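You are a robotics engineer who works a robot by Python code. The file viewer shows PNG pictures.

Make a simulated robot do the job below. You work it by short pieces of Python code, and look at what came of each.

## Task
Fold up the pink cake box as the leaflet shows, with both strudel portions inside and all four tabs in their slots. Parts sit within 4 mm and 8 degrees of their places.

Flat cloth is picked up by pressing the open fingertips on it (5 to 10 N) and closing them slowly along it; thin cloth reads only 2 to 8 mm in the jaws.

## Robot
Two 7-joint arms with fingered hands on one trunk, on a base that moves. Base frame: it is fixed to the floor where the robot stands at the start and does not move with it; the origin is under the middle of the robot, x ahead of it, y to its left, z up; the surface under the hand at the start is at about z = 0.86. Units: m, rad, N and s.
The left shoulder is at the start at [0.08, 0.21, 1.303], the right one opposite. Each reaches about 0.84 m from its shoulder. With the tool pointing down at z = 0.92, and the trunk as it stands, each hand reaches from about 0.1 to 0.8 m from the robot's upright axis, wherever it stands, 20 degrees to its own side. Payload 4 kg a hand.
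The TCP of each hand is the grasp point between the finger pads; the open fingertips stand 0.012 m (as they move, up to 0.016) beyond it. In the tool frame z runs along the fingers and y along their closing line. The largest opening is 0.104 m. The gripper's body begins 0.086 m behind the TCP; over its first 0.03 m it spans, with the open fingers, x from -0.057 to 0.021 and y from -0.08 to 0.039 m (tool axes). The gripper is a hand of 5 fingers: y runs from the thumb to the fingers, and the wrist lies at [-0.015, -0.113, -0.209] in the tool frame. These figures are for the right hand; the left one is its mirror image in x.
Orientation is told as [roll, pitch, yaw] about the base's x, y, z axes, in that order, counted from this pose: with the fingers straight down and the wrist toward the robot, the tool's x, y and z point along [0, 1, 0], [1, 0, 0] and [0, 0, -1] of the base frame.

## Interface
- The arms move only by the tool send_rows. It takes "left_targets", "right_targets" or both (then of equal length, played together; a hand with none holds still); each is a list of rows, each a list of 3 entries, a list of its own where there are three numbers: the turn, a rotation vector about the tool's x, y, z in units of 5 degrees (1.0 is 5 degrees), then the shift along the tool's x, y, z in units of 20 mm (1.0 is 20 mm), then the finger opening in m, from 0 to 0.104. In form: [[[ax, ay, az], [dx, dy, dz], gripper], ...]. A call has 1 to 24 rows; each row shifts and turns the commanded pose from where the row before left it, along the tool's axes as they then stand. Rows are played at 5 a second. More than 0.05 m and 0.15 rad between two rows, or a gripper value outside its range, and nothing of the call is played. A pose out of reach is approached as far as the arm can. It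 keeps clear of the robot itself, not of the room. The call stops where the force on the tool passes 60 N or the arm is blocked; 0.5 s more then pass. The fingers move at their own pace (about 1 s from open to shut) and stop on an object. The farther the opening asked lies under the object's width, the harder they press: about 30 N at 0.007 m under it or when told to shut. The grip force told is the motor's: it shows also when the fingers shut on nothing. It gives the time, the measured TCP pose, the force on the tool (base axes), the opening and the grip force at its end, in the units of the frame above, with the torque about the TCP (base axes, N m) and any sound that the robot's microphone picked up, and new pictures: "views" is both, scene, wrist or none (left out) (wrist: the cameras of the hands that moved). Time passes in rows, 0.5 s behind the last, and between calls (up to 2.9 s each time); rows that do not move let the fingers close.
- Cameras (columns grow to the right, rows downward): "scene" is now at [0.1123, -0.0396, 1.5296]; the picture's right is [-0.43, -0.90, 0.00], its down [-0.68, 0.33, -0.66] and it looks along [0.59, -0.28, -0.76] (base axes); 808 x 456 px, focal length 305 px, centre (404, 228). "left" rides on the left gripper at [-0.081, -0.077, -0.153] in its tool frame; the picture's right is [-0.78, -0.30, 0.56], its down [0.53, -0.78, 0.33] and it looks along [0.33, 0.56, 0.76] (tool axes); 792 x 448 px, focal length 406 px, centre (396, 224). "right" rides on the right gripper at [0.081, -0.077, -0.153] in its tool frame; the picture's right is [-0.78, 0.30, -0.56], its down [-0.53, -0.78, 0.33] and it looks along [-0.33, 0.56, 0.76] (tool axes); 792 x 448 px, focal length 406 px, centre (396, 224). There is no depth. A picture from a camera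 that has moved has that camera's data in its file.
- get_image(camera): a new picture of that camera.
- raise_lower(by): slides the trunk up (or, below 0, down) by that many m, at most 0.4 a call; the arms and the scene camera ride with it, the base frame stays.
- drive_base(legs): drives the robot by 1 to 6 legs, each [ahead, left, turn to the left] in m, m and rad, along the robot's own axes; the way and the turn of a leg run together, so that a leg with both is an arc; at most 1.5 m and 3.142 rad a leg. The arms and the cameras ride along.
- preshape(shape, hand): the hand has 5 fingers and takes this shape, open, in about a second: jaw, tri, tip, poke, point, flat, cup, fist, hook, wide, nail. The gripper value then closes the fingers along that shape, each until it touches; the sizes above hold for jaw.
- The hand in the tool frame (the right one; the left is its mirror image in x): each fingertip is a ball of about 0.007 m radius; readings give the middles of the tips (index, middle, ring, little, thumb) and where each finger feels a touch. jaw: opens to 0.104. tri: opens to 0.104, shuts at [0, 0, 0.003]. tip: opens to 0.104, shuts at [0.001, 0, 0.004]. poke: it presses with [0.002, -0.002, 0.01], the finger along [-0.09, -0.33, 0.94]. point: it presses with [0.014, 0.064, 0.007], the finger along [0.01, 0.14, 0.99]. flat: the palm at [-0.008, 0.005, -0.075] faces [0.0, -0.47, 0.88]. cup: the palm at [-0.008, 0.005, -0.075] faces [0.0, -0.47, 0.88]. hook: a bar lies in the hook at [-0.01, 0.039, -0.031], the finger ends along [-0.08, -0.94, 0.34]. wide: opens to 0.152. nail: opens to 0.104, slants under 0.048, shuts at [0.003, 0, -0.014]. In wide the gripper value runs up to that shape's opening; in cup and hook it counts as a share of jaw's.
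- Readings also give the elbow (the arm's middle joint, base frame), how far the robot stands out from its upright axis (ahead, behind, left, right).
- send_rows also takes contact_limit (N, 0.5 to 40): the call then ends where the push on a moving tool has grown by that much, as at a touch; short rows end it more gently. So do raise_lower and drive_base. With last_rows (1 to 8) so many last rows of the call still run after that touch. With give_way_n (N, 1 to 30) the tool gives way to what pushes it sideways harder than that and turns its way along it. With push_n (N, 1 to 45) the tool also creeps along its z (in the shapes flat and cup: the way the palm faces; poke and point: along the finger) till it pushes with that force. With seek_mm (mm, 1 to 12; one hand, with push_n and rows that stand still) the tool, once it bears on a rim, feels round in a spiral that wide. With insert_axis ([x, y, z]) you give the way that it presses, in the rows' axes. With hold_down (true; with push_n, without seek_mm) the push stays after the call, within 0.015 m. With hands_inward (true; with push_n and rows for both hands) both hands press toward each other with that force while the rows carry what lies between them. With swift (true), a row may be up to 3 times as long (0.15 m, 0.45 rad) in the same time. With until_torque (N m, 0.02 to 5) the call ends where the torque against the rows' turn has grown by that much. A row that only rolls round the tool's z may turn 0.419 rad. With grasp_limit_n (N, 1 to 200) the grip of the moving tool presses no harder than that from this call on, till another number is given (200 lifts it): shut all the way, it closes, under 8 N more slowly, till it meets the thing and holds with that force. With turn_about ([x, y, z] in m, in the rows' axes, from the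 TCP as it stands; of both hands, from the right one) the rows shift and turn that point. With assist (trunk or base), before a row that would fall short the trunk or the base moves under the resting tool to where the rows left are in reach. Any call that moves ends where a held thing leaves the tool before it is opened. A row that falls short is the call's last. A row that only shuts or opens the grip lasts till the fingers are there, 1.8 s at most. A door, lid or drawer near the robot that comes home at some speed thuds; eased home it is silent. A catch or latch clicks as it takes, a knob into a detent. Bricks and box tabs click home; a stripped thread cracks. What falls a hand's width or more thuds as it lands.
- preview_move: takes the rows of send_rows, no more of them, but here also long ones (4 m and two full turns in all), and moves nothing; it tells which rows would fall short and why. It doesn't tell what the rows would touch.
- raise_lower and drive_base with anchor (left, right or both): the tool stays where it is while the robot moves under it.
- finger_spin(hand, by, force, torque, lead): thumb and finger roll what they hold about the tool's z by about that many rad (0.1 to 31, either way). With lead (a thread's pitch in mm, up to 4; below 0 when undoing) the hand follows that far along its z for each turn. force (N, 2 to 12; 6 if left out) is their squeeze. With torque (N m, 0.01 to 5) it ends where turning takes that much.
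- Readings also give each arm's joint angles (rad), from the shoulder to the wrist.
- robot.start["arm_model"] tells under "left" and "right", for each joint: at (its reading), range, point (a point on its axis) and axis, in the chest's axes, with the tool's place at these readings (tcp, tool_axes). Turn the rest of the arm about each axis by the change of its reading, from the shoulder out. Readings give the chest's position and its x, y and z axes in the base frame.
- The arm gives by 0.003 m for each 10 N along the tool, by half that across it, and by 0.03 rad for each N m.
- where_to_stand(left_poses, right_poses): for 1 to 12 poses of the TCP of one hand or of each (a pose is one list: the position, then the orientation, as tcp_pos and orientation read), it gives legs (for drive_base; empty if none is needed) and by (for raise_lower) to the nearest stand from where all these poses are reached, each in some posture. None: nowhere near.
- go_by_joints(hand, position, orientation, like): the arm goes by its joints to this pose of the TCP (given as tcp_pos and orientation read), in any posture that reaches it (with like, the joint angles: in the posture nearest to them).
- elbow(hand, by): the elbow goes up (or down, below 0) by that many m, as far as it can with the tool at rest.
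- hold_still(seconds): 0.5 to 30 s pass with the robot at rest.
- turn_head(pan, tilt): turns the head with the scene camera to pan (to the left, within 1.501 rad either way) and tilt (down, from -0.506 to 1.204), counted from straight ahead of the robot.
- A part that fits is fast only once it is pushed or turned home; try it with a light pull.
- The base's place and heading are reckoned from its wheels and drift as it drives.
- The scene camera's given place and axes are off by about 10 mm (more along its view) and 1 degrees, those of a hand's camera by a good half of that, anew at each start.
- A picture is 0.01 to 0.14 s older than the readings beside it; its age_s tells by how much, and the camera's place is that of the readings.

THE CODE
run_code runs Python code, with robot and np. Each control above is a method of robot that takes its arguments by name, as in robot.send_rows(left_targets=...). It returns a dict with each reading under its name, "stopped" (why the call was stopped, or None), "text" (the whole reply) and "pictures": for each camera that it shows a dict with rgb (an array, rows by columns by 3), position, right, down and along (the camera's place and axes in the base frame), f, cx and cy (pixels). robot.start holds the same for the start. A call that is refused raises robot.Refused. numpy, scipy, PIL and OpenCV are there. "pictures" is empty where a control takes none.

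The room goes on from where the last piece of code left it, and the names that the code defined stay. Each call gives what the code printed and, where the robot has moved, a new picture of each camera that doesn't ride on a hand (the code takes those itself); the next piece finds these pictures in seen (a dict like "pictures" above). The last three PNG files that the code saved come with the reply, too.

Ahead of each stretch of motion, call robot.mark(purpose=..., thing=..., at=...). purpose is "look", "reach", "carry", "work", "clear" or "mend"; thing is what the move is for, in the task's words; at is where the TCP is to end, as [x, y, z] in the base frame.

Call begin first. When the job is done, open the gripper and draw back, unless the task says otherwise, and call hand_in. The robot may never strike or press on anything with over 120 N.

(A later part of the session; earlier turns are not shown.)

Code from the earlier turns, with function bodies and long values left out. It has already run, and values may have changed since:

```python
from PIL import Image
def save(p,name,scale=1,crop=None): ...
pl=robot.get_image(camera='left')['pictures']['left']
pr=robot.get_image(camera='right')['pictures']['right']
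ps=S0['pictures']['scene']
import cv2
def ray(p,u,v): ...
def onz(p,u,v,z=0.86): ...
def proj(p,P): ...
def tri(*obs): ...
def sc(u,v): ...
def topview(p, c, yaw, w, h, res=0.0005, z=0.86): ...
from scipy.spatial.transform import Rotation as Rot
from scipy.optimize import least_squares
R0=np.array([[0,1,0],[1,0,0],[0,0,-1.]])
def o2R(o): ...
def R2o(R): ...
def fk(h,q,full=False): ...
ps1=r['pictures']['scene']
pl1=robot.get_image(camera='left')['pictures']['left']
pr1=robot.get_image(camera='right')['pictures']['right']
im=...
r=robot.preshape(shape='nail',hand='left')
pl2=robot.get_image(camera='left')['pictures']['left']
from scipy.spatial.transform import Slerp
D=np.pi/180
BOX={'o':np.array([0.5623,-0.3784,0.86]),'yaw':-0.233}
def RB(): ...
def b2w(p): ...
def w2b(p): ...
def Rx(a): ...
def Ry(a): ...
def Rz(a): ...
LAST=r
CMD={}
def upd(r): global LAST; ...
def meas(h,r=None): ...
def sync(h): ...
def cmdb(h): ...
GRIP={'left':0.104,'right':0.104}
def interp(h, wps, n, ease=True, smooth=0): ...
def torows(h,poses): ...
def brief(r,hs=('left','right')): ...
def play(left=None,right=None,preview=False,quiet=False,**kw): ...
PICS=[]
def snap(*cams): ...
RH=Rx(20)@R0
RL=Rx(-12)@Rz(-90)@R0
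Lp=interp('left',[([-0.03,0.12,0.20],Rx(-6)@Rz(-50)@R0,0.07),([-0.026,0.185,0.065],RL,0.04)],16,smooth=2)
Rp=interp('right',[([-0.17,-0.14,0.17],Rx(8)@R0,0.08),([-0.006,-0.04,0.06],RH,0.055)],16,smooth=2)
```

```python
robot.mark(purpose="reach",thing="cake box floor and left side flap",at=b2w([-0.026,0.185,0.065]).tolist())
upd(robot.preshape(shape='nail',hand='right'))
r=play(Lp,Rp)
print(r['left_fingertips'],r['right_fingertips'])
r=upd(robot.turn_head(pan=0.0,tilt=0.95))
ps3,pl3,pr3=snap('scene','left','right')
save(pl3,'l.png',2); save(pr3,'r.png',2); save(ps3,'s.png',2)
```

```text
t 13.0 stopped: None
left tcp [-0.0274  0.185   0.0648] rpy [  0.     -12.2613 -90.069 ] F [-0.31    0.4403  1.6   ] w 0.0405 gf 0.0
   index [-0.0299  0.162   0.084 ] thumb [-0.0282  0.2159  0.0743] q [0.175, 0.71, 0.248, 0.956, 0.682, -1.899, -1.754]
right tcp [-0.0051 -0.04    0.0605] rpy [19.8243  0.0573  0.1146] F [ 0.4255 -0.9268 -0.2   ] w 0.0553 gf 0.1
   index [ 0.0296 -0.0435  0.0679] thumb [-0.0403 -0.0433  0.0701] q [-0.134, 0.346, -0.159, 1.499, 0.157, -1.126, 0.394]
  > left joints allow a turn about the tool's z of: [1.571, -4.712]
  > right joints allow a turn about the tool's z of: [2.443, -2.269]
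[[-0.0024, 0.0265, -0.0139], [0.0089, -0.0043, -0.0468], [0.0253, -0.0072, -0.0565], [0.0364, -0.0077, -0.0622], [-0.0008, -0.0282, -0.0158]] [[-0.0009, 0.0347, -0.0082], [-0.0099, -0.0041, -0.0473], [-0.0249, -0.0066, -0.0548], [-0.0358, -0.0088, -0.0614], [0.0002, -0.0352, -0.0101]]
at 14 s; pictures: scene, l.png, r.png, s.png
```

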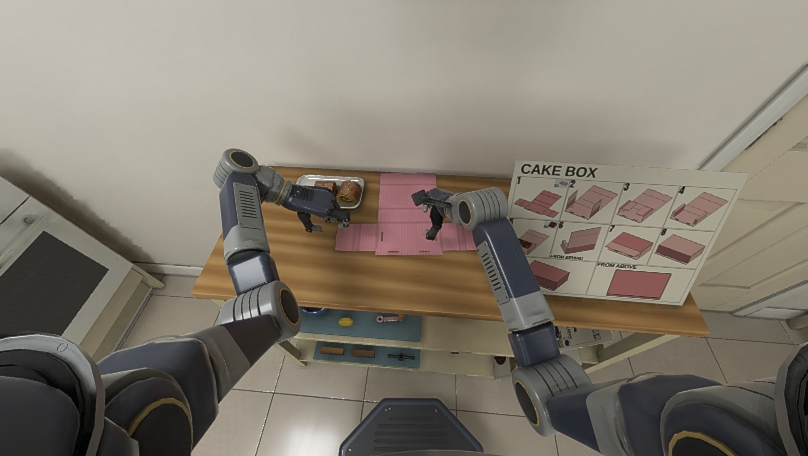

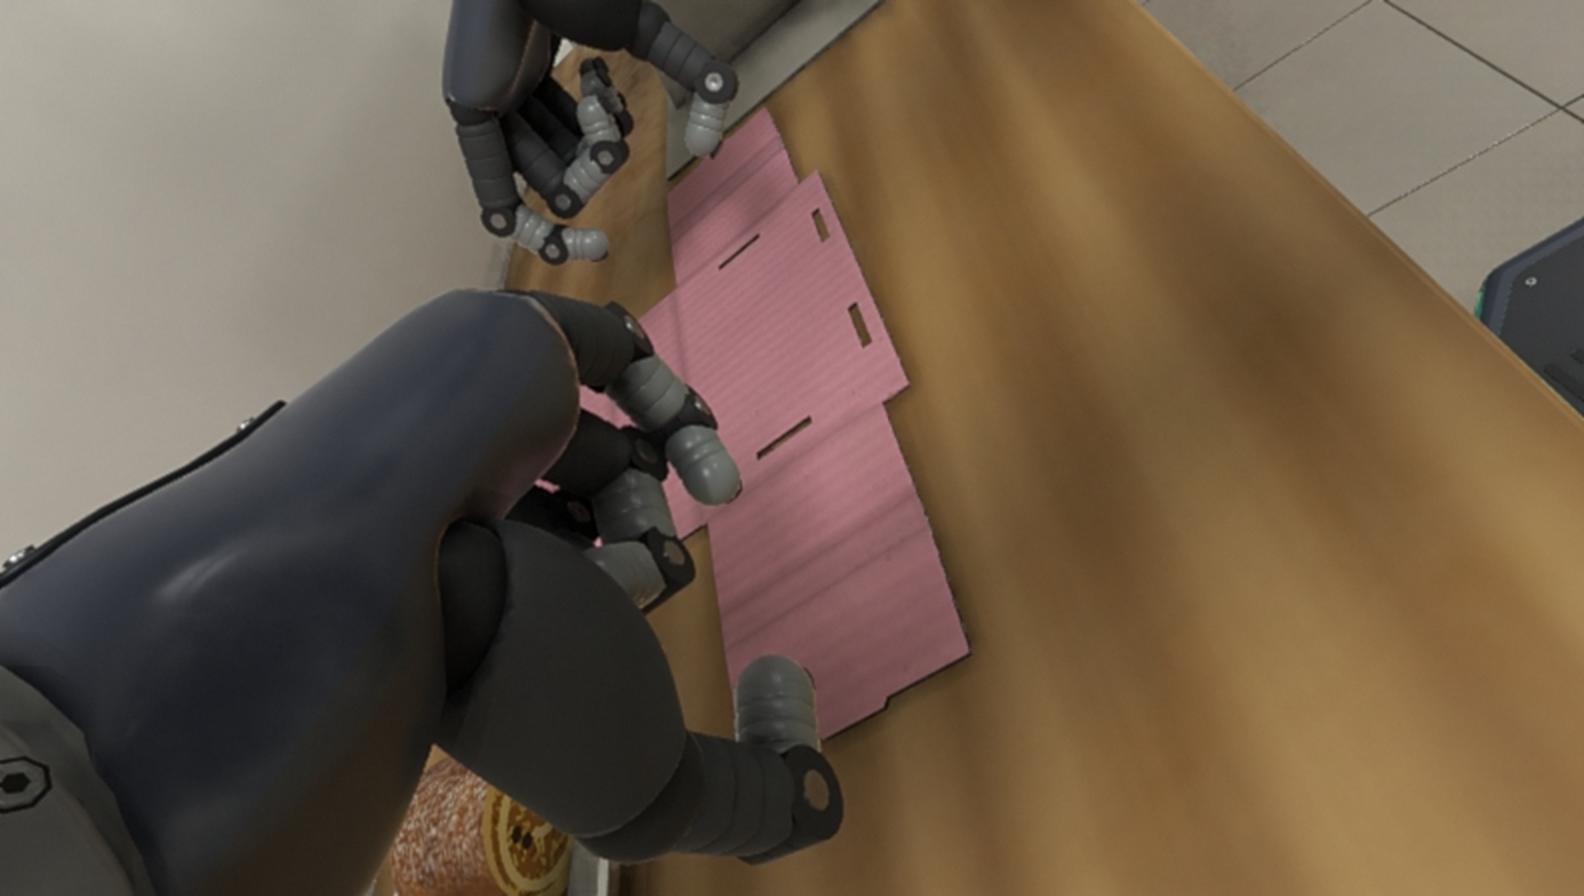

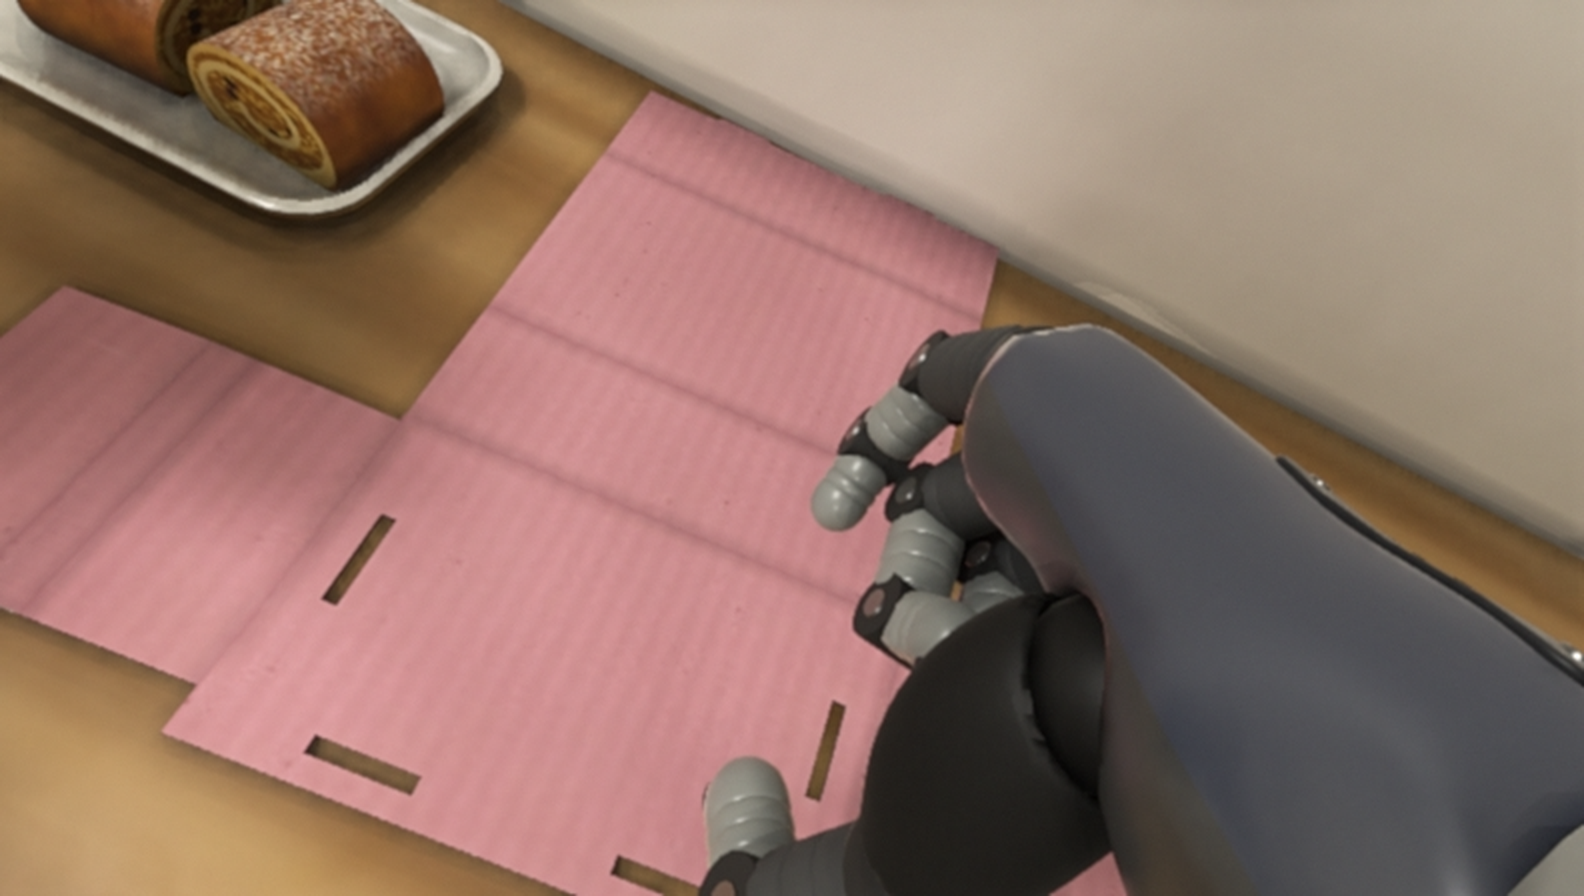

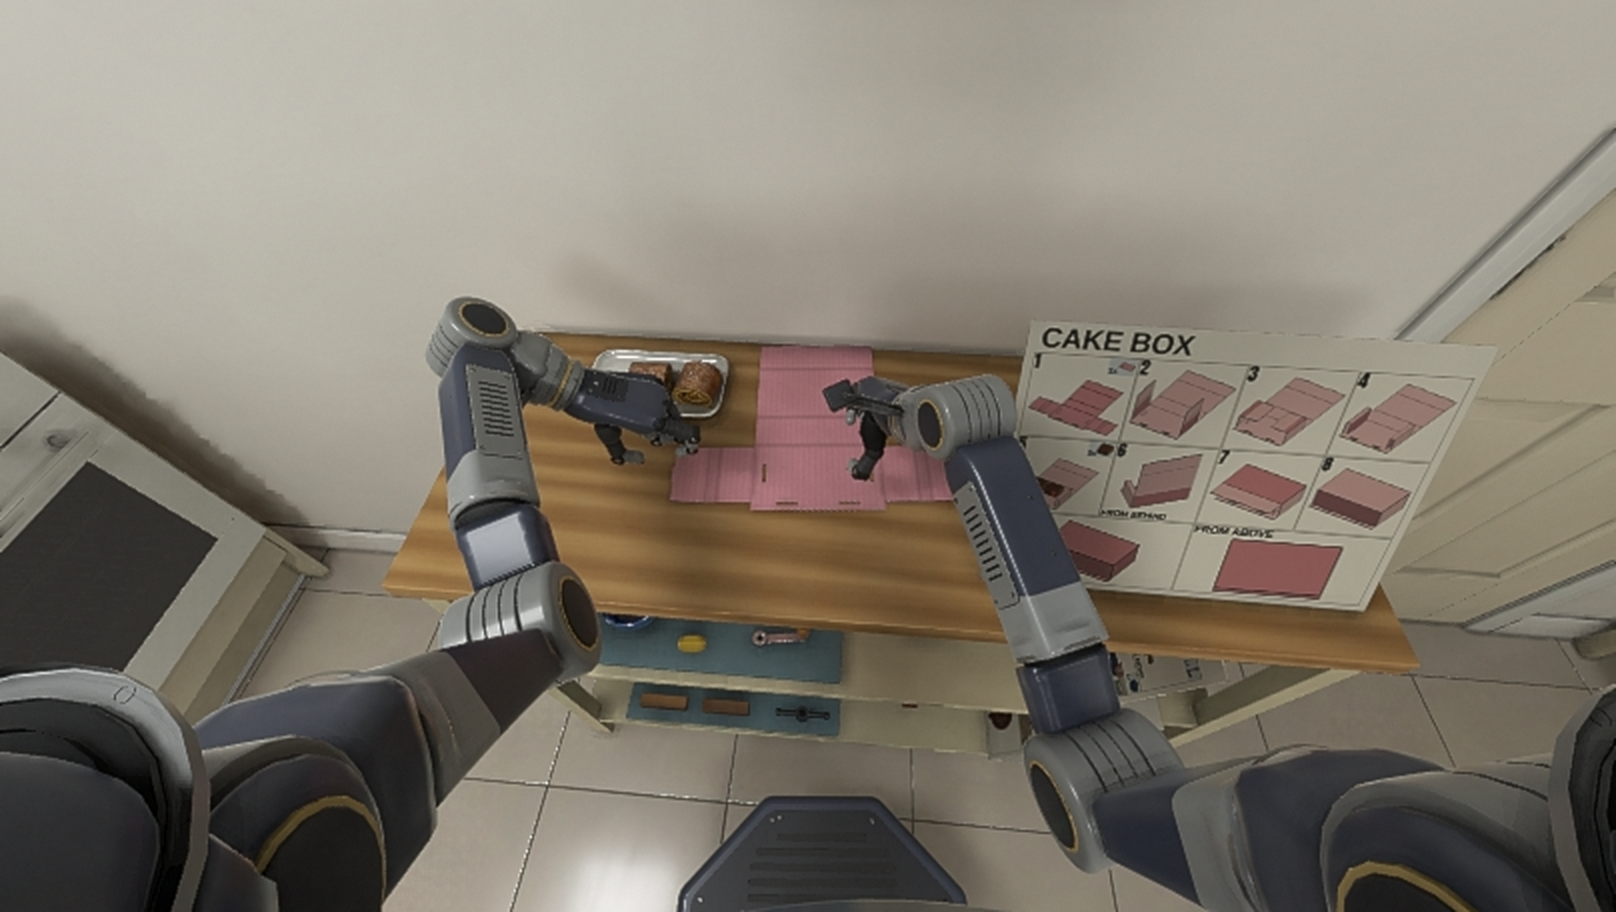

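```python
def tv2px(p,c,yaw,W,H,res,u,v,z=0.86):
    ex=np.array([np.cos(yaw),np.sin(yaw),0]);ey=np.array([-np.sin(yaw),np.cos(yaw),0])
    return proj(p,np.array([c[0],c[1],z])+(H/2-(v-0.5))*res*ex+(W/2-(u-0.5))*res*ey)
for p,c in ((ps,'scene'),(ps1,'scene'),(pl,'left'),(pl1,'left'),(pr,'right'),(pr1,'right')): p['cam']=c
OBS=[]  # (picture, name, uv, predrive)
def addtv(p,c,yaw,W,H,res,d,pre):
    for k,uv in d.items(): OBS.append((p,k,tv2px(p,c,yaw,W,H,res,*uv),pre))
def add2(p,d,pre=False):
    for k,uv in d.items(): OBS.append((p,k,np.array(uv)/2,pre))
addtv(pl1,(0.6,-0.4),-0.248,1500,1125,0.0004,dict(FL=(513,808),FR=(934,802),RRF=(934,773),REF=(1194,764),REB=(1191,557),RRB=(930,555),LRB=(510,564),LRF=(513,779),TR=(922,74),SL=(546,670),SR=(895.5,664.5),SFL=(623,784),SFR=(822,781)),False)
addtv(pr,(0.6,-0.4),-0.36,1400,1000,0.0005,dict(FL=(547,757),FR=(879,716),LEF=(337,753),LEB=(320,592),LRB=(523,566),REB=(1065,503),TL=(481,190),TR=(810,154),SL=(562.5,644.5),SFL=(632.5,727.5),SFR=(790.5,709)),True)
addtv(ps,(0.6,-0.4),-0.36,1400,1000,0.0005,dict(FL=(583,709),FR=(920,668),LEF=(374,704),LEB=(356,541),LRB=(560,515),TL=(519,134),TR=(853,96),SL=(599,592),SFL=(670,676),SFR=(829,658)),True)
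addtv(ps1,(0.6,-0.4),-0.248,1600,1000,0.0005,dict(FR=(995,699),REF=(1205,667),REB=(1205,505),RRB=(997,503),TR=(994,124),SR=(968,587),SFL=(749,680),SFR=(909,679)),False)
add2(pl,dict(LEB=(1313,256),LEF=(1392,402)),True)
add2(pl3,dict(FL=(910,384),FR=(818,170),LRF=(884,403),LEF=(970,652),REF=(766,108),RRF=(798,181),LRB=(708,524),SL=(784,438),SR=(739,252),SFL=(860,325),SFR=(821,225)))
add2(pr3,dict(FL=(163,731),LRF=(196,684),LRB=(402,418),LEB=(66,286),TL=(652,92),TR=(1000,248),SL=(359,560),SR=(825,751),SFL=(362,765)))
add2(ps3,dict(FL=(751,510),FR=(886,510),LEF=(671,500),TL=(762,346),TR=(871,347),SL=(764,473),SFL=(787,503),SFR=(850,503)))
def tipw(r,h,i): return np.array(r[h+'_tcp_pos'])+o2R(r[h+'_orientation'])@np.array(r[h+'_fingertips'][i])
TOBS=[(pl3,tipw(pl3['r'],'left',0),(716/2,478/2)),(pl3,tipw(pl3['r'],'left',4),(777/2,692/2)),(pl3,tipw(pl3['r'],'right',0),(592/2,244/2)),(pl3,tipw(pl3['r'],'right',4),(703/2,139/2)),
      (pr3,tipw(pr3['r'],'right',0),(836/2,504/2)),(pr3,tipw(pr3['r'],'right',4),(750/2,795/2))]
CAL={c:np.zeros(8) for c in ('left','right','scene')}
def cam(p,cal=None):
    c=(cal or CAL)[p['cam']];M=np.array([p['right'],p['down'],p['along']]).T
    U,_,Vt=np.linalg.svd(M);M=U@Vt
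    return np.array(p['position'])+M@c[3:6],M@Rot.from_rotvec(c[:3]).as_matrix(),p['f']*(1+c[6]),c[7]
def cproj(p,P,cal=None):
    o,M,f,k=cam(p,cal);q=(np.array(P)-o)@M;x=q[...,:2]/q[...,2:3]
    return np.array([p['cx'],p['cy']])+f*x*(1+k*(x**2).sum(-1,keepdims=True))
def model(d):
    w,xb,xf,xo,L,xe,xt,ys,xs,yf=d
    return dict(FL=(xf,w),FR=(xf,-w),LRF=(-xo,w),RRF=(-xo,-w),LRB=(xb,w),RRB=(xb,-w),LEF=(-xe,w+L),REF=(-xe,-w-L),LEB=(xe,w+L),REB=(xe,-w-L),TL=(xt,w),TR=(xt,-w),SL=(0,ys),SR=(0,-ys),SFL=(xs,yf),SFR=(xs,-yf))
d0=np.array([0.084,0.043,-0.056,0.043,0.104,0.041,0.235,0.07,-0.046,0.04])
EXTRA=[]
def unpack(x): return {'left':x[0:8],'right':x[8:16],'scene':x[16:24]},x[24:28],x[28:38],x[38:41]
def res(x,verbose=False):
    cal,bp,d,dr=unpack(x);m=model(d);out=[]
    for p,k,uv,pre in OBS:
        P=bp[:3]+Rot.from_euler('z',bp[3]).as_matrix()@np.array([*m[k],0])
        if pre: P=Rot.from_euler('z',dr[2]).as_matrix()@P+np.array([dr[0],dr[1],0])
        e=cproj(p,P,cal)-uv;out+=list(e/0.7)
        if verbose: print(p['cam'],k,e.round(1),end='; ')
    for p,P,uv in TOBS:
        e=cproj(p,P,cal)-np.array(uv);out+=list(e/2.5)
        if verbose: print('tip',e.round(1))
    for c,s in (('left',.6),('right',.6),('scene',1)):
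        out+=list(cal[c][:3]/(0.012*s))+list(cal[c][3:6]/(0.008*s))+[cal[c][6]/0.01,cal[c][7]/0.02]
    out+=list(dr/np.array([0.006,0.006,0.01]))
    for f in EXTRA: out+=list(f(x))
    return np.array(out)
x0=np.r_[np.zeros(24),0.5623,-0.3784,0.862,-0.233,d0,0,0,0]
sol=least_squares(res,x0,x_scale=0.01);res(sol.x,True)
cal,bp,dd,dr=unpack(sol.x);sd=np.sqrt(np.diag(np.linalg.inv(sol.jac.T@sol.jac)))
print(cal,bp,sd[24:28],dd,dr,sol.cost,sep='\n')
save(pl3,'a.png',8,(210,0,390,150));save(pl3,'b.png',8,(300,210,460,440))
```

```text
left FL [ 0.1 -0. ]; left FR [0. 0.]; left RRF [-0.2  0.1]; left REF [-0.1 -0. ]; left REB [0.2 0.5]; left RRB [0.1 0.1]; left LRB [-0.5 -0.5]; left LRF [-0.   0.1]; left TR [ 0.4 -0. ]; left SL [ 0.3 -0. ]; left SR [0.2 0.1]; left SFL [ 0.2 -0.1]; left SFR [ 0.2 -0. ]; right FL [ 0.1 -0.4]; right FR [0.4 0.8]; right LEF [0.3 0.5]; right LEB [-0.4  0. ]; right LRB [ 0.9 -0.2]; right REB [-0.7 -0.4]; right TL [-0.4 -0.2]; right TR [0.7 0.1]; right SL [-0.3  0. ]; right SFL [-0.2  0.2]; right SFR [-0.1  0.1]; scene FL [-0.2 -0.2]; scene FR [-0.2 -0.1]; scene LEF [-0.2  0. ]; scene LEB [-0.2  0.2]; scene LRB [-0.1 -0.4]; scene TL [-0.3 -0. ]; scene TR [-0.  -0.4]; scene SL [-0.   0.4]; scene SFL [-0.1  0.5]; scene SFR [-0.   0.3]; scene FR [ 0.4 -0.3]; scene REF [0.2 0.4]; scene REB [0.1 0.2]; scene RRB [ 0.1 -0.2]; scene TR [ 0.6 -0.4]; scene SR [0.2 0.2]; scene SFL [0.  0.2]; scene SFR [-0.   0.3]; left LEB [ 0.3 -0.4]; left LEF [-0.4  0.2]; left FL [-0.4 -0.4]; left FR [-0.4 -0.1]; left LRF [-0.4 -0.9]; left LEF [0.5 0.1]; left REF [-0.5 -0.7]; left RRF [0.7 1.9]; left LRB [-0.6 -0.9]; left SL [0.4 0.3]; left SR [0.1 0.2]; left SFL [0.2 0.1]; left SFR [-0.1  0.1]; right FL [-0.5 -0.1]; right LRF [0.5 0.6]; right LRB [-0.6  0.4]; right LEB [-0.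   0.2]; right TL [-0.3 -0.5]; right TR [0.2 0.5]; right SL [ 0.2 -0.9]; right SR [-0.3 -0.5]; right SFL [ 0.2 -0.3]; scene FL [-0.  -0.3]; scene FR [-0.2 -0.4]; scene LEF [-0.4  0. ]; scene TL [0.  0.1]; scene TR [ 0.6 -0.6]; scene SL [0.2 0.1]; scene SFL [-0.3  0.2]; scene SFR [-0.1  0.1]; tip [ 0.5 -0. ]
tip [-1.1  2.7]
tip [-0.2 -1.1]
tip [-0.7 -2.2]
tip [3.4 0.4]
tip [-0.3  2. ]
{'left': array([-0.0024,  0.0009,  0.0105,  0.0025,  0.0018, -0.0053,  0.0007,
        0.0096]), 'right': array([ 0.0082,  0.005 ,  0.0004,  0.0024, -0.0084,  0.0059,  0.0003,
        0.0018]), 'scene': array([ 0.0011, -0.013 , -0.0002, -0.0113,  0.0104, -0.0034, -0.0049,
       -0.0012])}
[ 0.5559 -0.3777  0.8619 -0.2409]
[0.0004 0.0005 0.0009 0.0019]
[ 0.0841  0.0434 -0.0547  0.0432  0.1033  0.0407  0.2339  0.0698 -0.0458
  0.0398]
[-0.002   0.0002  0.0014]
31.484659288339646
at 14 s; pictures: a.png, b.png
```

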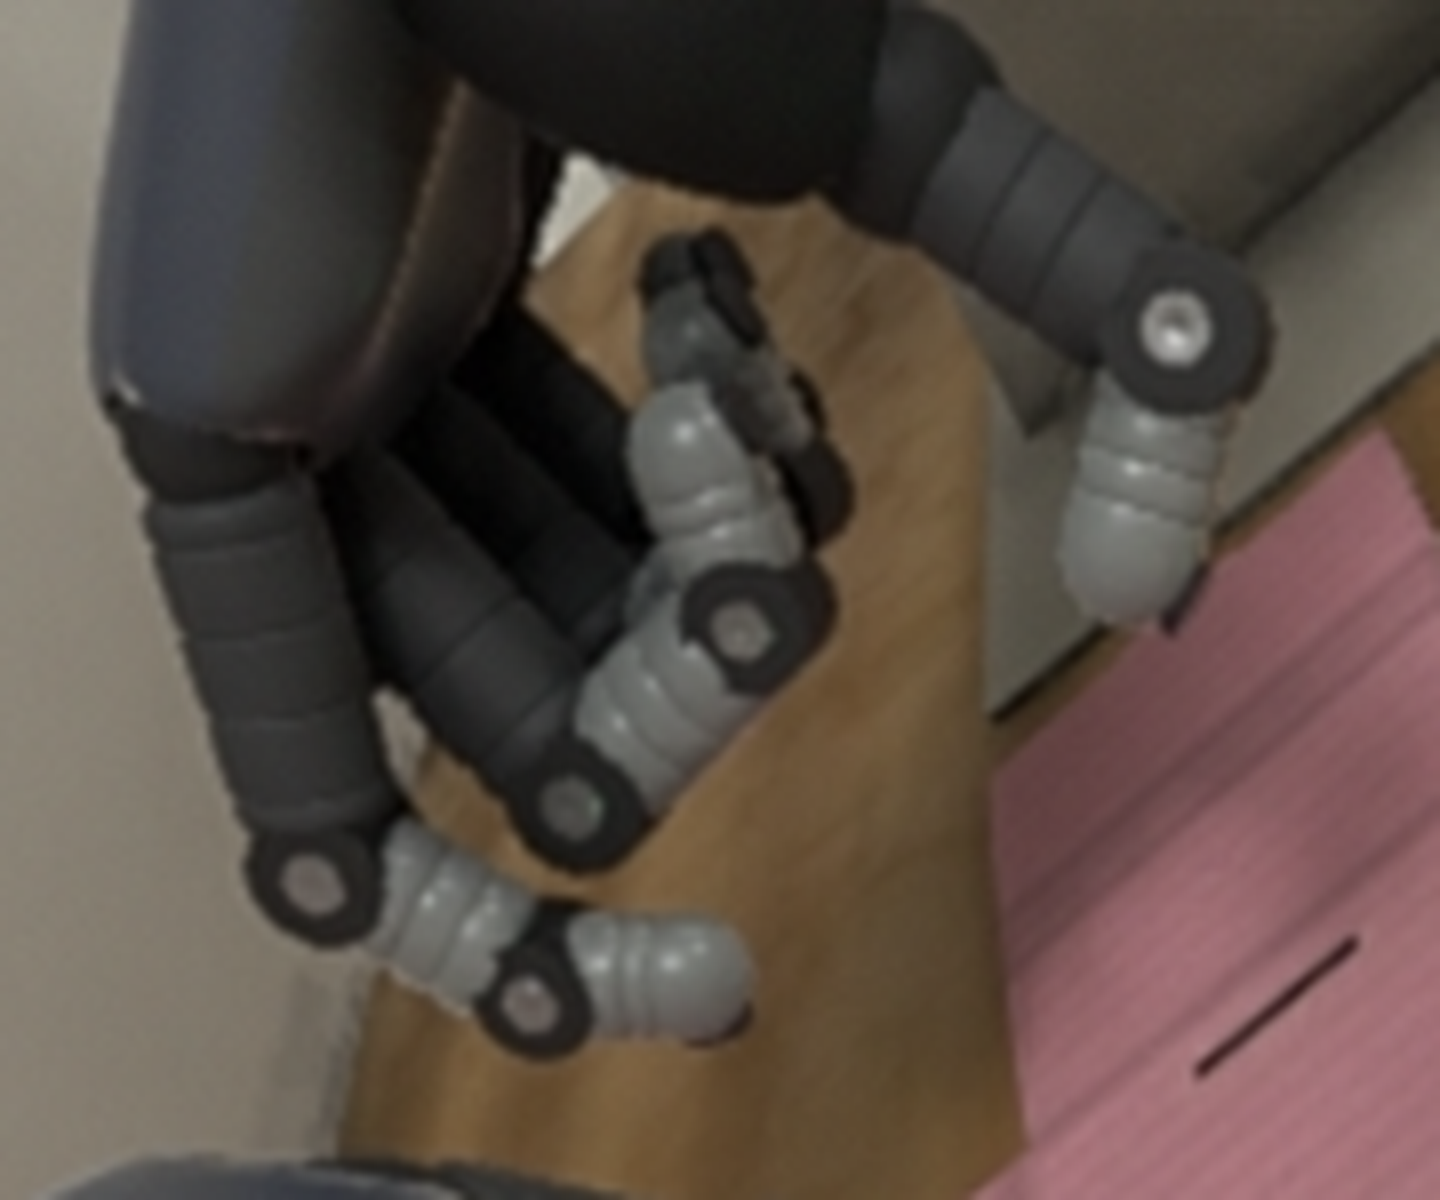

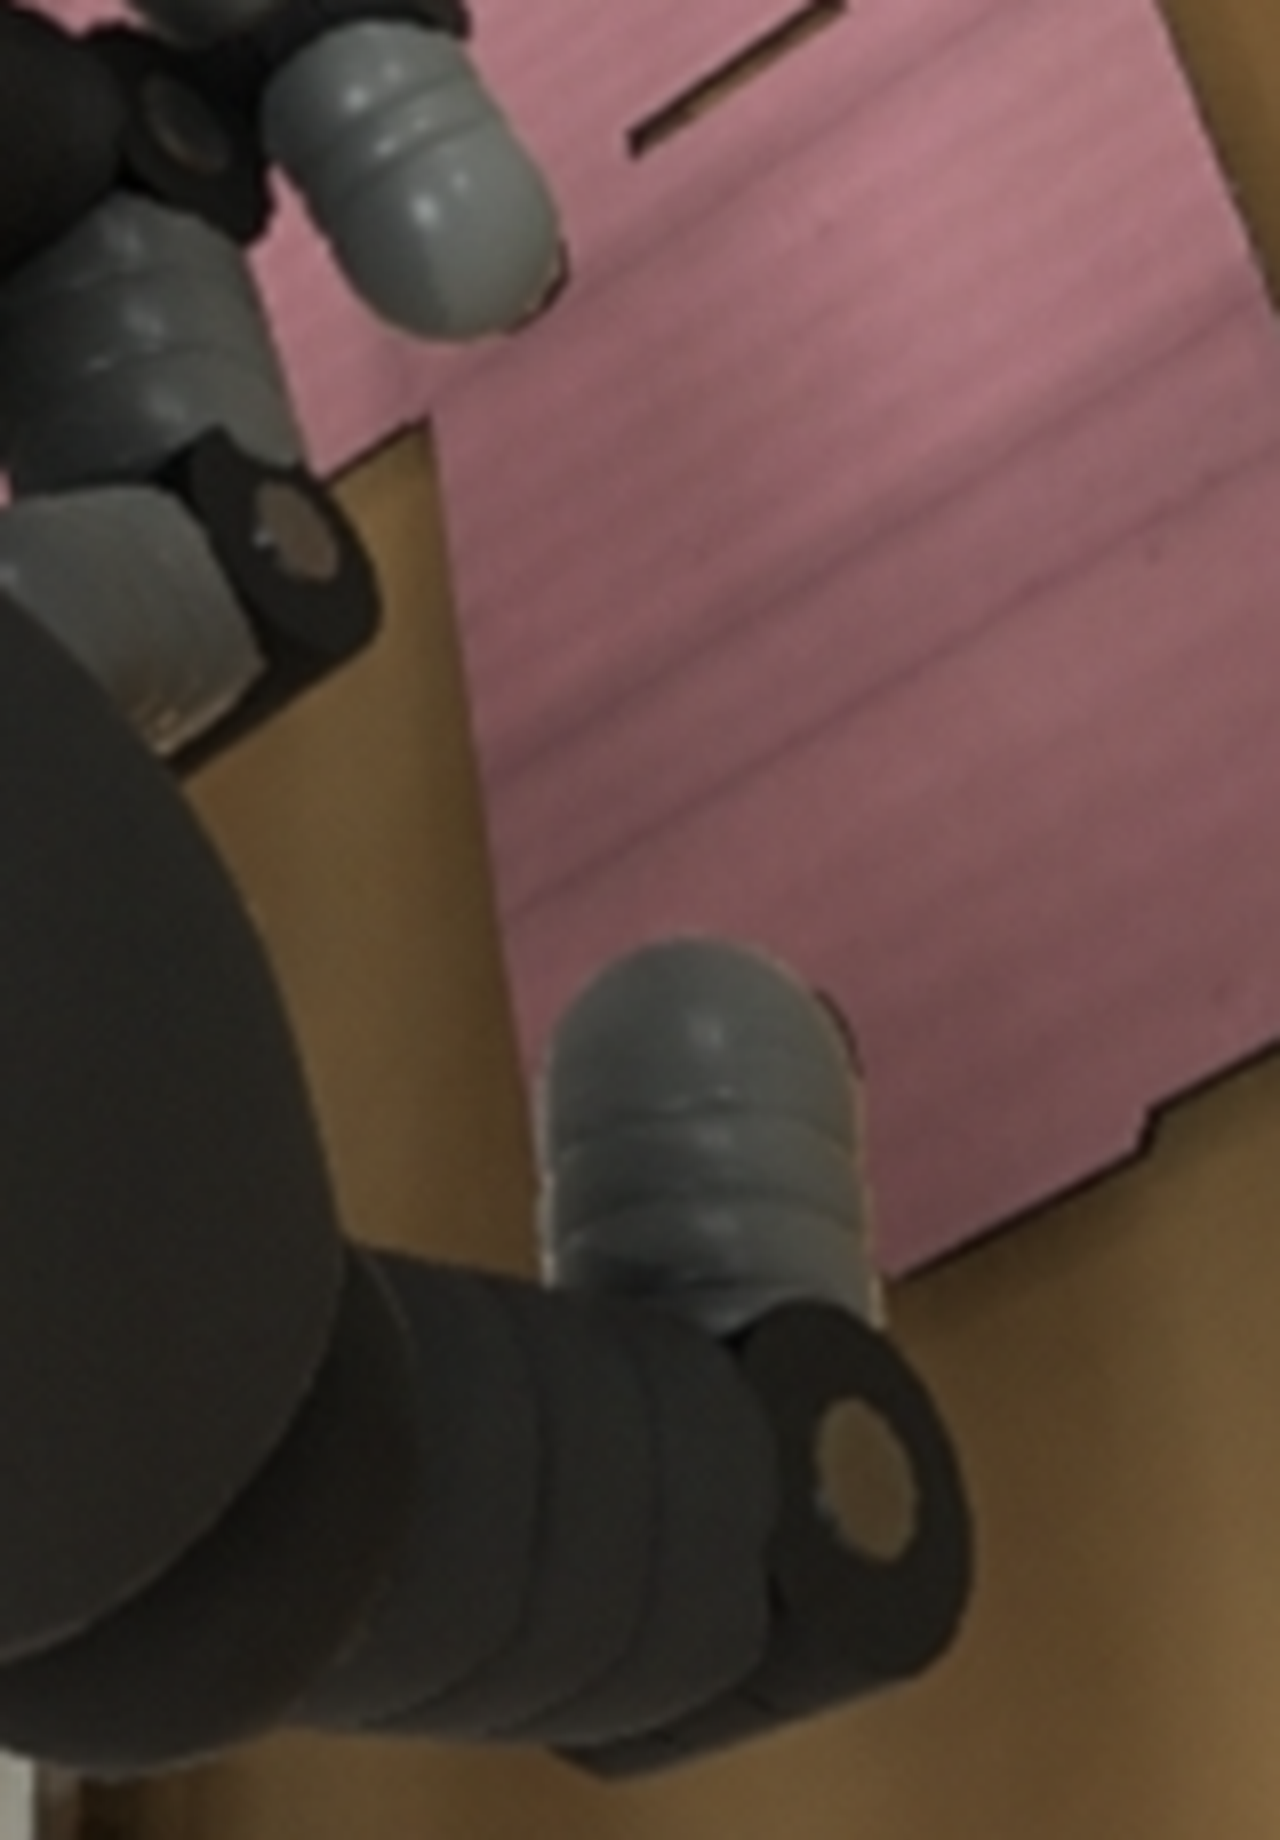

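```python
CAL=cal
BOX['o']=np.array([bp[0],bp[1],0.860]);BOX['yaw']=bp[3]
def cray(p,u,v):
    o,M,f,k=cam(p);xd=(np.array([u,v])-[p['cx'],p['cy']])/f;x=xd.copy()
    for _ in range(5): x=xd/(1+k*(x**2).sum())
    d=M@np.r_[x,1];return o,d/np.linalg.norm(d)
def onb(p,u,v,axis,val):
    o,d=cray(p,u,v);o=w2b(o);d=RB().T@d;return o+d*(val-o[axis])/d[axis]
def ont(p,u,v,h,x):
    o,d=cray(p,u,v);R=o2R(p['r'][h+'_orientation']);o=R.T@(o-np.array(p['r'][h+'_tcp_pos']));d=R.T@d
    return o+d*(x-o[0])/d[0]
def ctri(*obs):
    A=np.zeros((3,3));b=np.zeros(3);rs=[cray(*o) for o in obs]
    for o,d in rs: M=np.eye(3)-np.outer(d,d);A+=M;b+=M@o
    X=np.linalg.solve(A,b);return w2b(X),[round(float(np.linalg.norm(np.cross(X-o,d))),4) for o,d in rs]
A=lambda u,v:(210+u/8,v/8)
for n,uv,x in [('th IP',(1178,327),0.009),('th ball',(1135,555),0),('th nail tip',(1168,632),0.002),('th nail root',(1205,565),0.002),('th MCP',(915,100),0),('ix PIP',(317,882),0.008),('ix DIP',(535,1003),0.007),('ix ball',(695,975),0),('ix nail',(747,1025),0.002),('mid PIP',(572,807),-0.003),('mid DIP',(743,632),-0.003)]:
    print(n,ont(pl3,*A(*uv),'right',x))
Bq=lambda u,v:(300+u/8,210+v/8)
for n,uv,x in [('th IP',(868,1478),-0.0095),('th ball',(703,1093),-0.0008),('th nail',(825,992),-0.004),('ix ball',(445,228),-0.0024),('ix nail',(565,275),-0.005)]:
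    print('L',n,ont(pl3,*Bq(*uv),'left',x))
print('L ix DIP',ont(pl3,702/2,408/2,'left',-0.009),'PIP',ont(pl3,632/2,322/2,'left',-0.01))
def btop(p,c=(0,0),w=0.5,h=0.35,res=0.0004,z=0.002,grid=True):
    W=int(w/res);H=int(h/res);uu,vv=np.meshgrid(np.arange(W),np.arange(H))
    Pb=np.stack([c[0]+(H/2-vv)*res,c[1]+(W/2-uu)*res,np.full(uu.shape,z)],-1)
    m=cproj(p,BOX['o']+Pb@RB().T)-0.5
    return cv2.remap(p['rgb'],m[...,0].astype(np.float32),m[...,1].astype(np.float32),cv2.INTER_CUBIC)
Image.fromarray(btop(pr3,(0.08,0.08),0.36,0.36,0.00025)).save('a.png')
Image.fromarray(btop(pl3,(0.0,0.05),0.36,0.2,0.00025)).save('b.png')
print(meas('left')[0],meas('right')[0])
```

```text
th IP [ 0.009  -0.0545 -0.0216]
th ball [ 0.     -0.0348 -0.0083]
th nail tip [ 0.002  -0.0327 -0.0004]
th nail root [ 0.002  -0.0402 -0.0029]
th MCP [ 0.     -0.0467 -0.0536]
ix PIP [ 0.008   0.0561 -0.0404]
ix DIP [ 0.007   0.0478 -0.0163]
ix ball [ 0.      0.0342 -0.0069]
ix nail [0.002  0.033  0.0007]
mid PIP [-0.003   0.0325 -0.0286]
mid DIP [-0.003   0.0042 -0.0294]
L th IP [-0.0095 -0.0499 -0.0258]
L th ball [-0.0008 -0.0272 -0.015 ]
L th nail [-0.004  -0.0221 -0.0053]
L ix ball [-0.0024  0.0259 -0.0163]
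L ix nail [-0.005   0.0233 -0.0091]
L ix DIP [-0.009   0.04   -0.0218] PIP [-0.01    0.056  -0.0417]
[-0.0229  0.1853  0.0652] [ 0.0017 -0.039   0.0604]
at 14 s; pictures: a.png, b.png
```

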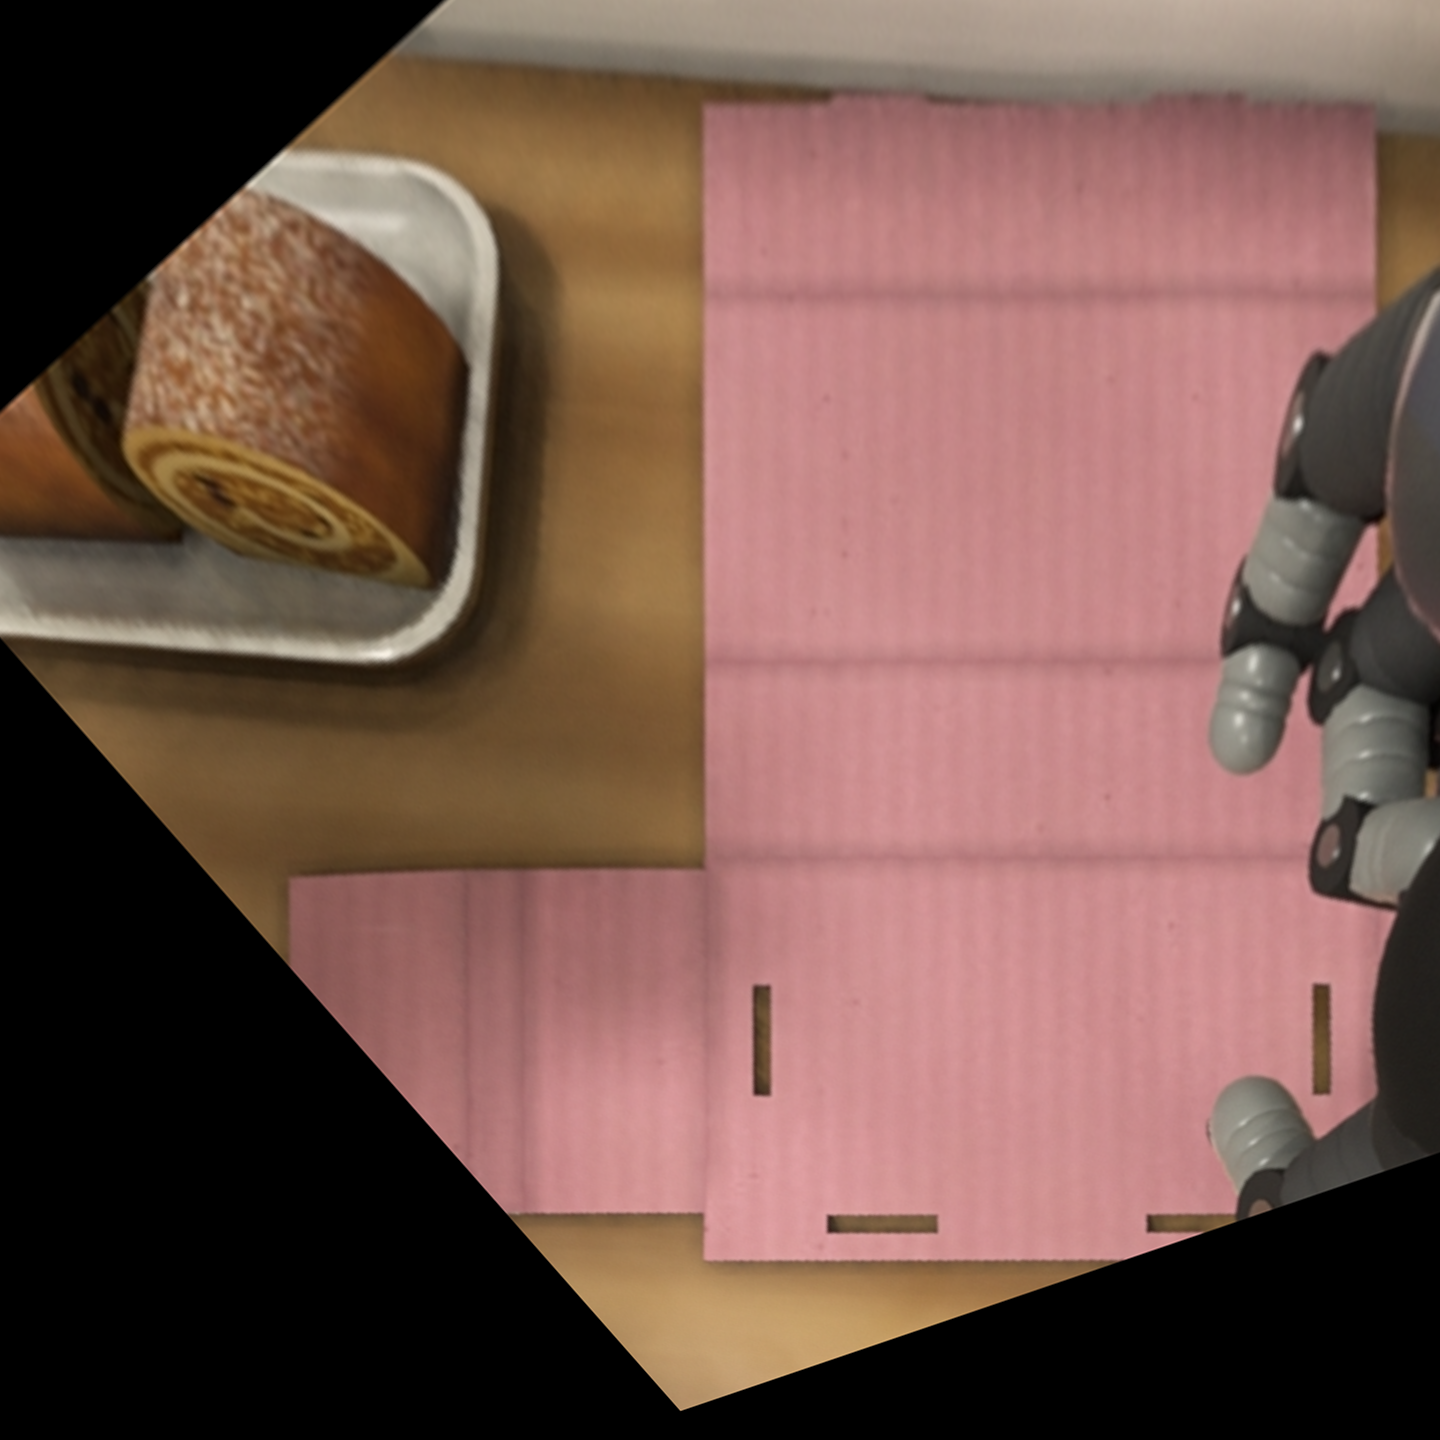

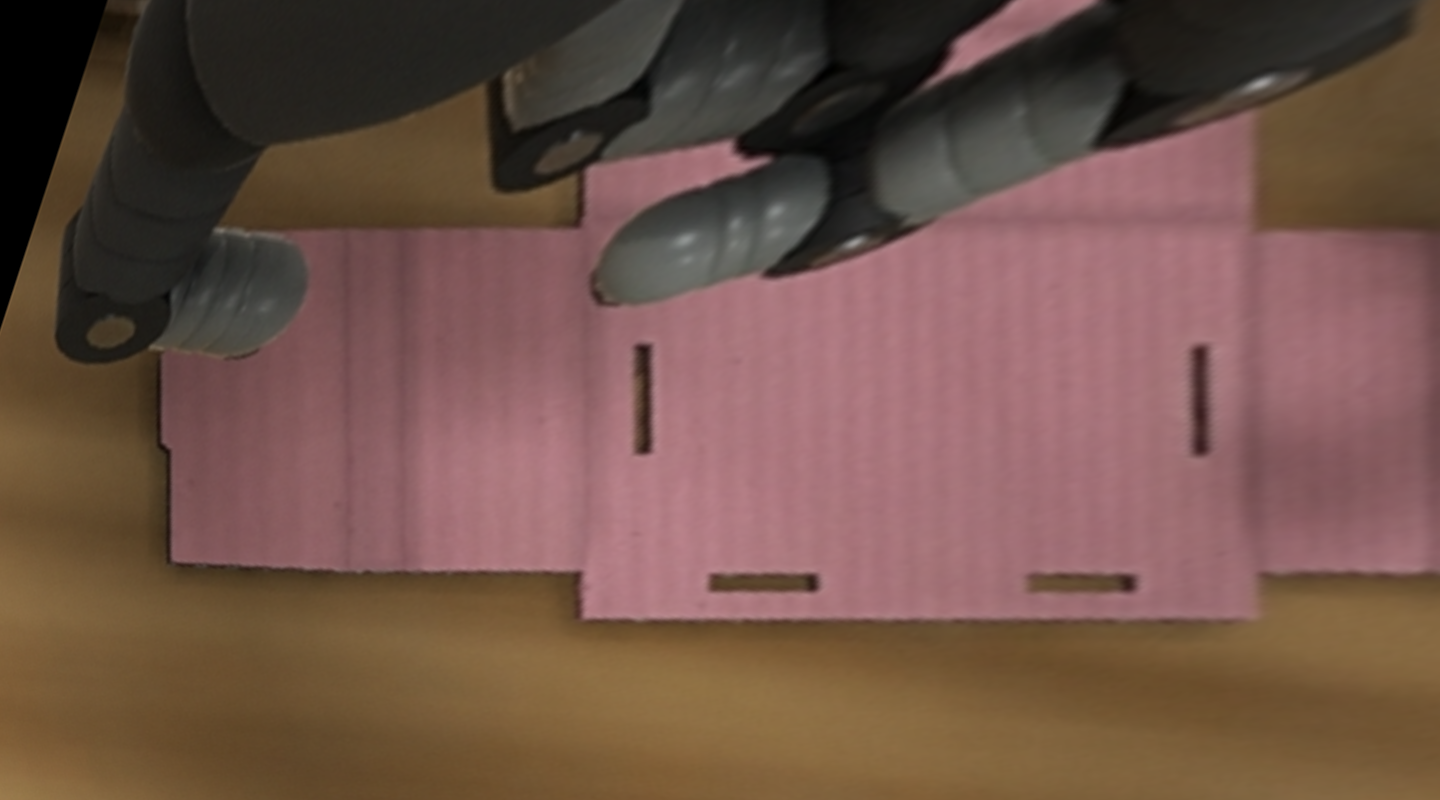

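```python
def at(P,R,pt): return np.array(P,float)-R@np.array(pt,float)
def still(h,n,g=None):
    p,R=cmdb(h);return [(p,R,GRIP[h] if g is None else g)]*n
def down_axis(h): return (cmdb(h)[1].T@np.array([0,0,-1.])).tolist()
RL=Rx(-10)@Rz(-90)@R0
TH50=np.array([0,-0.0329,-0.012])
pL=at([-0.027,0.1875+0.011,0.009+0.005],RL,TH50)
RHt=Rx(20)@Ry(-1.5)@R0
pR=at([-0.004,-0.045,0.002+0.009+0.004],RHt,[0,0,-0.009])
print(pL,pR,pR+RHt@[0,0.0347,-0.0082],pR+RHt@[0,-0.0352,-0.0101])
robot.mark(purpose="reach",thing="cake box floor and left side flap",at=b2w(pL).tolist())
r=play(interp('left',[(pL,RL,0.05)],6),interp('right',[(pR,RHt,0.055)],6))
robot.mark(purpose="work",thing="hold the cake box floor down",at=b2w(pR-[0,0,0.005]).tolist())
r=play(right=still('right',6),push_n=10,hold_down=True,insert_axis=down_axis('right'))
pl4,pr4=snap('left','right')
save(pl4,'l.png',2); save(pr4,'r.png',2)
```

```text
[-0.027   0.164   0.0079] [-0.0038 -0.0419  0.0065] [ 0.0307 -0.045   0.0151] [-0.0392 -0.0451  0.0152]
t 15.9 stopped: None
left tcp [-0.0288  0.1627  0.0088] rpy [ -0.2865 -10.2559 -89.6741] F [-0.3646 -0.1925 -0.2   ] w 0.0501 gf 0.0
   index [-0.0295  0.1327  0.0272] thumb [-0.0289  0.1975  0.0154] q [0.133, 0.646, 0.223, 0.888, 0.66, -1.754, -1.81]
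right tcp [-0.004  -0.0402  0.0094] rpy [19.8816 -1.3751 -0.2927] F [-0.2675 -0.1687  0.6   ] w 0.0551 gf 0.1
   index [ 0.0305 -0.044   0.0176] thumb [-0.0395 -0.0432  0.0181] q [-0.138, 0.267, -0.161, 1.408, 0.14, -0.932, 0.384]
  > left joints allow a turn about the tool's z of: [1.396, -4.538]
  > right joints allow a turn about the tool's z of: [2.269, -2.094]
t 17.6 stopped: None
left tcp [-0.0298  0.162   0.0084] rpy [ -0.1719 -10.2559 -89.6741] F [ 0.7497 -0.5366 -0.4   ] w 0.0501 gf 0.0
   index [-0.0306  0.132   0.0268] thumb [-0.03    0.1968  0.015 ] q [0.134, 0.648, 0.222, 0.885, 0.66, -1.752, -1.812]
right tcp [-0.003  -0.0416  0.004 ] rpy [19.9389 -1.2032 -0.2354] F [-1.6083 -1.8367 11.    ] w 0.0551 gf 0.1
   index [ 0.0315 -0.0453  0.0121] thumb [-0.0385 -0.0438  0.0134] q [-0.136, 0.274, -0.159, 1.382, 0.148, -0.918, 0.375]
  > left_mean force: [0.1, 0.23, 0.19]
  > right_mean force: [-2.25, -0.85, 8.2]
  > right_still pressing with: 10
  > right_touch: [-, -, -, -, [-0.0032, -0.0326, -0.0001]]
  > right joints allow a turn about the tool's z of: [2.269, -2.094]
at 18 s; pictures: scene, l.png, r.png
```

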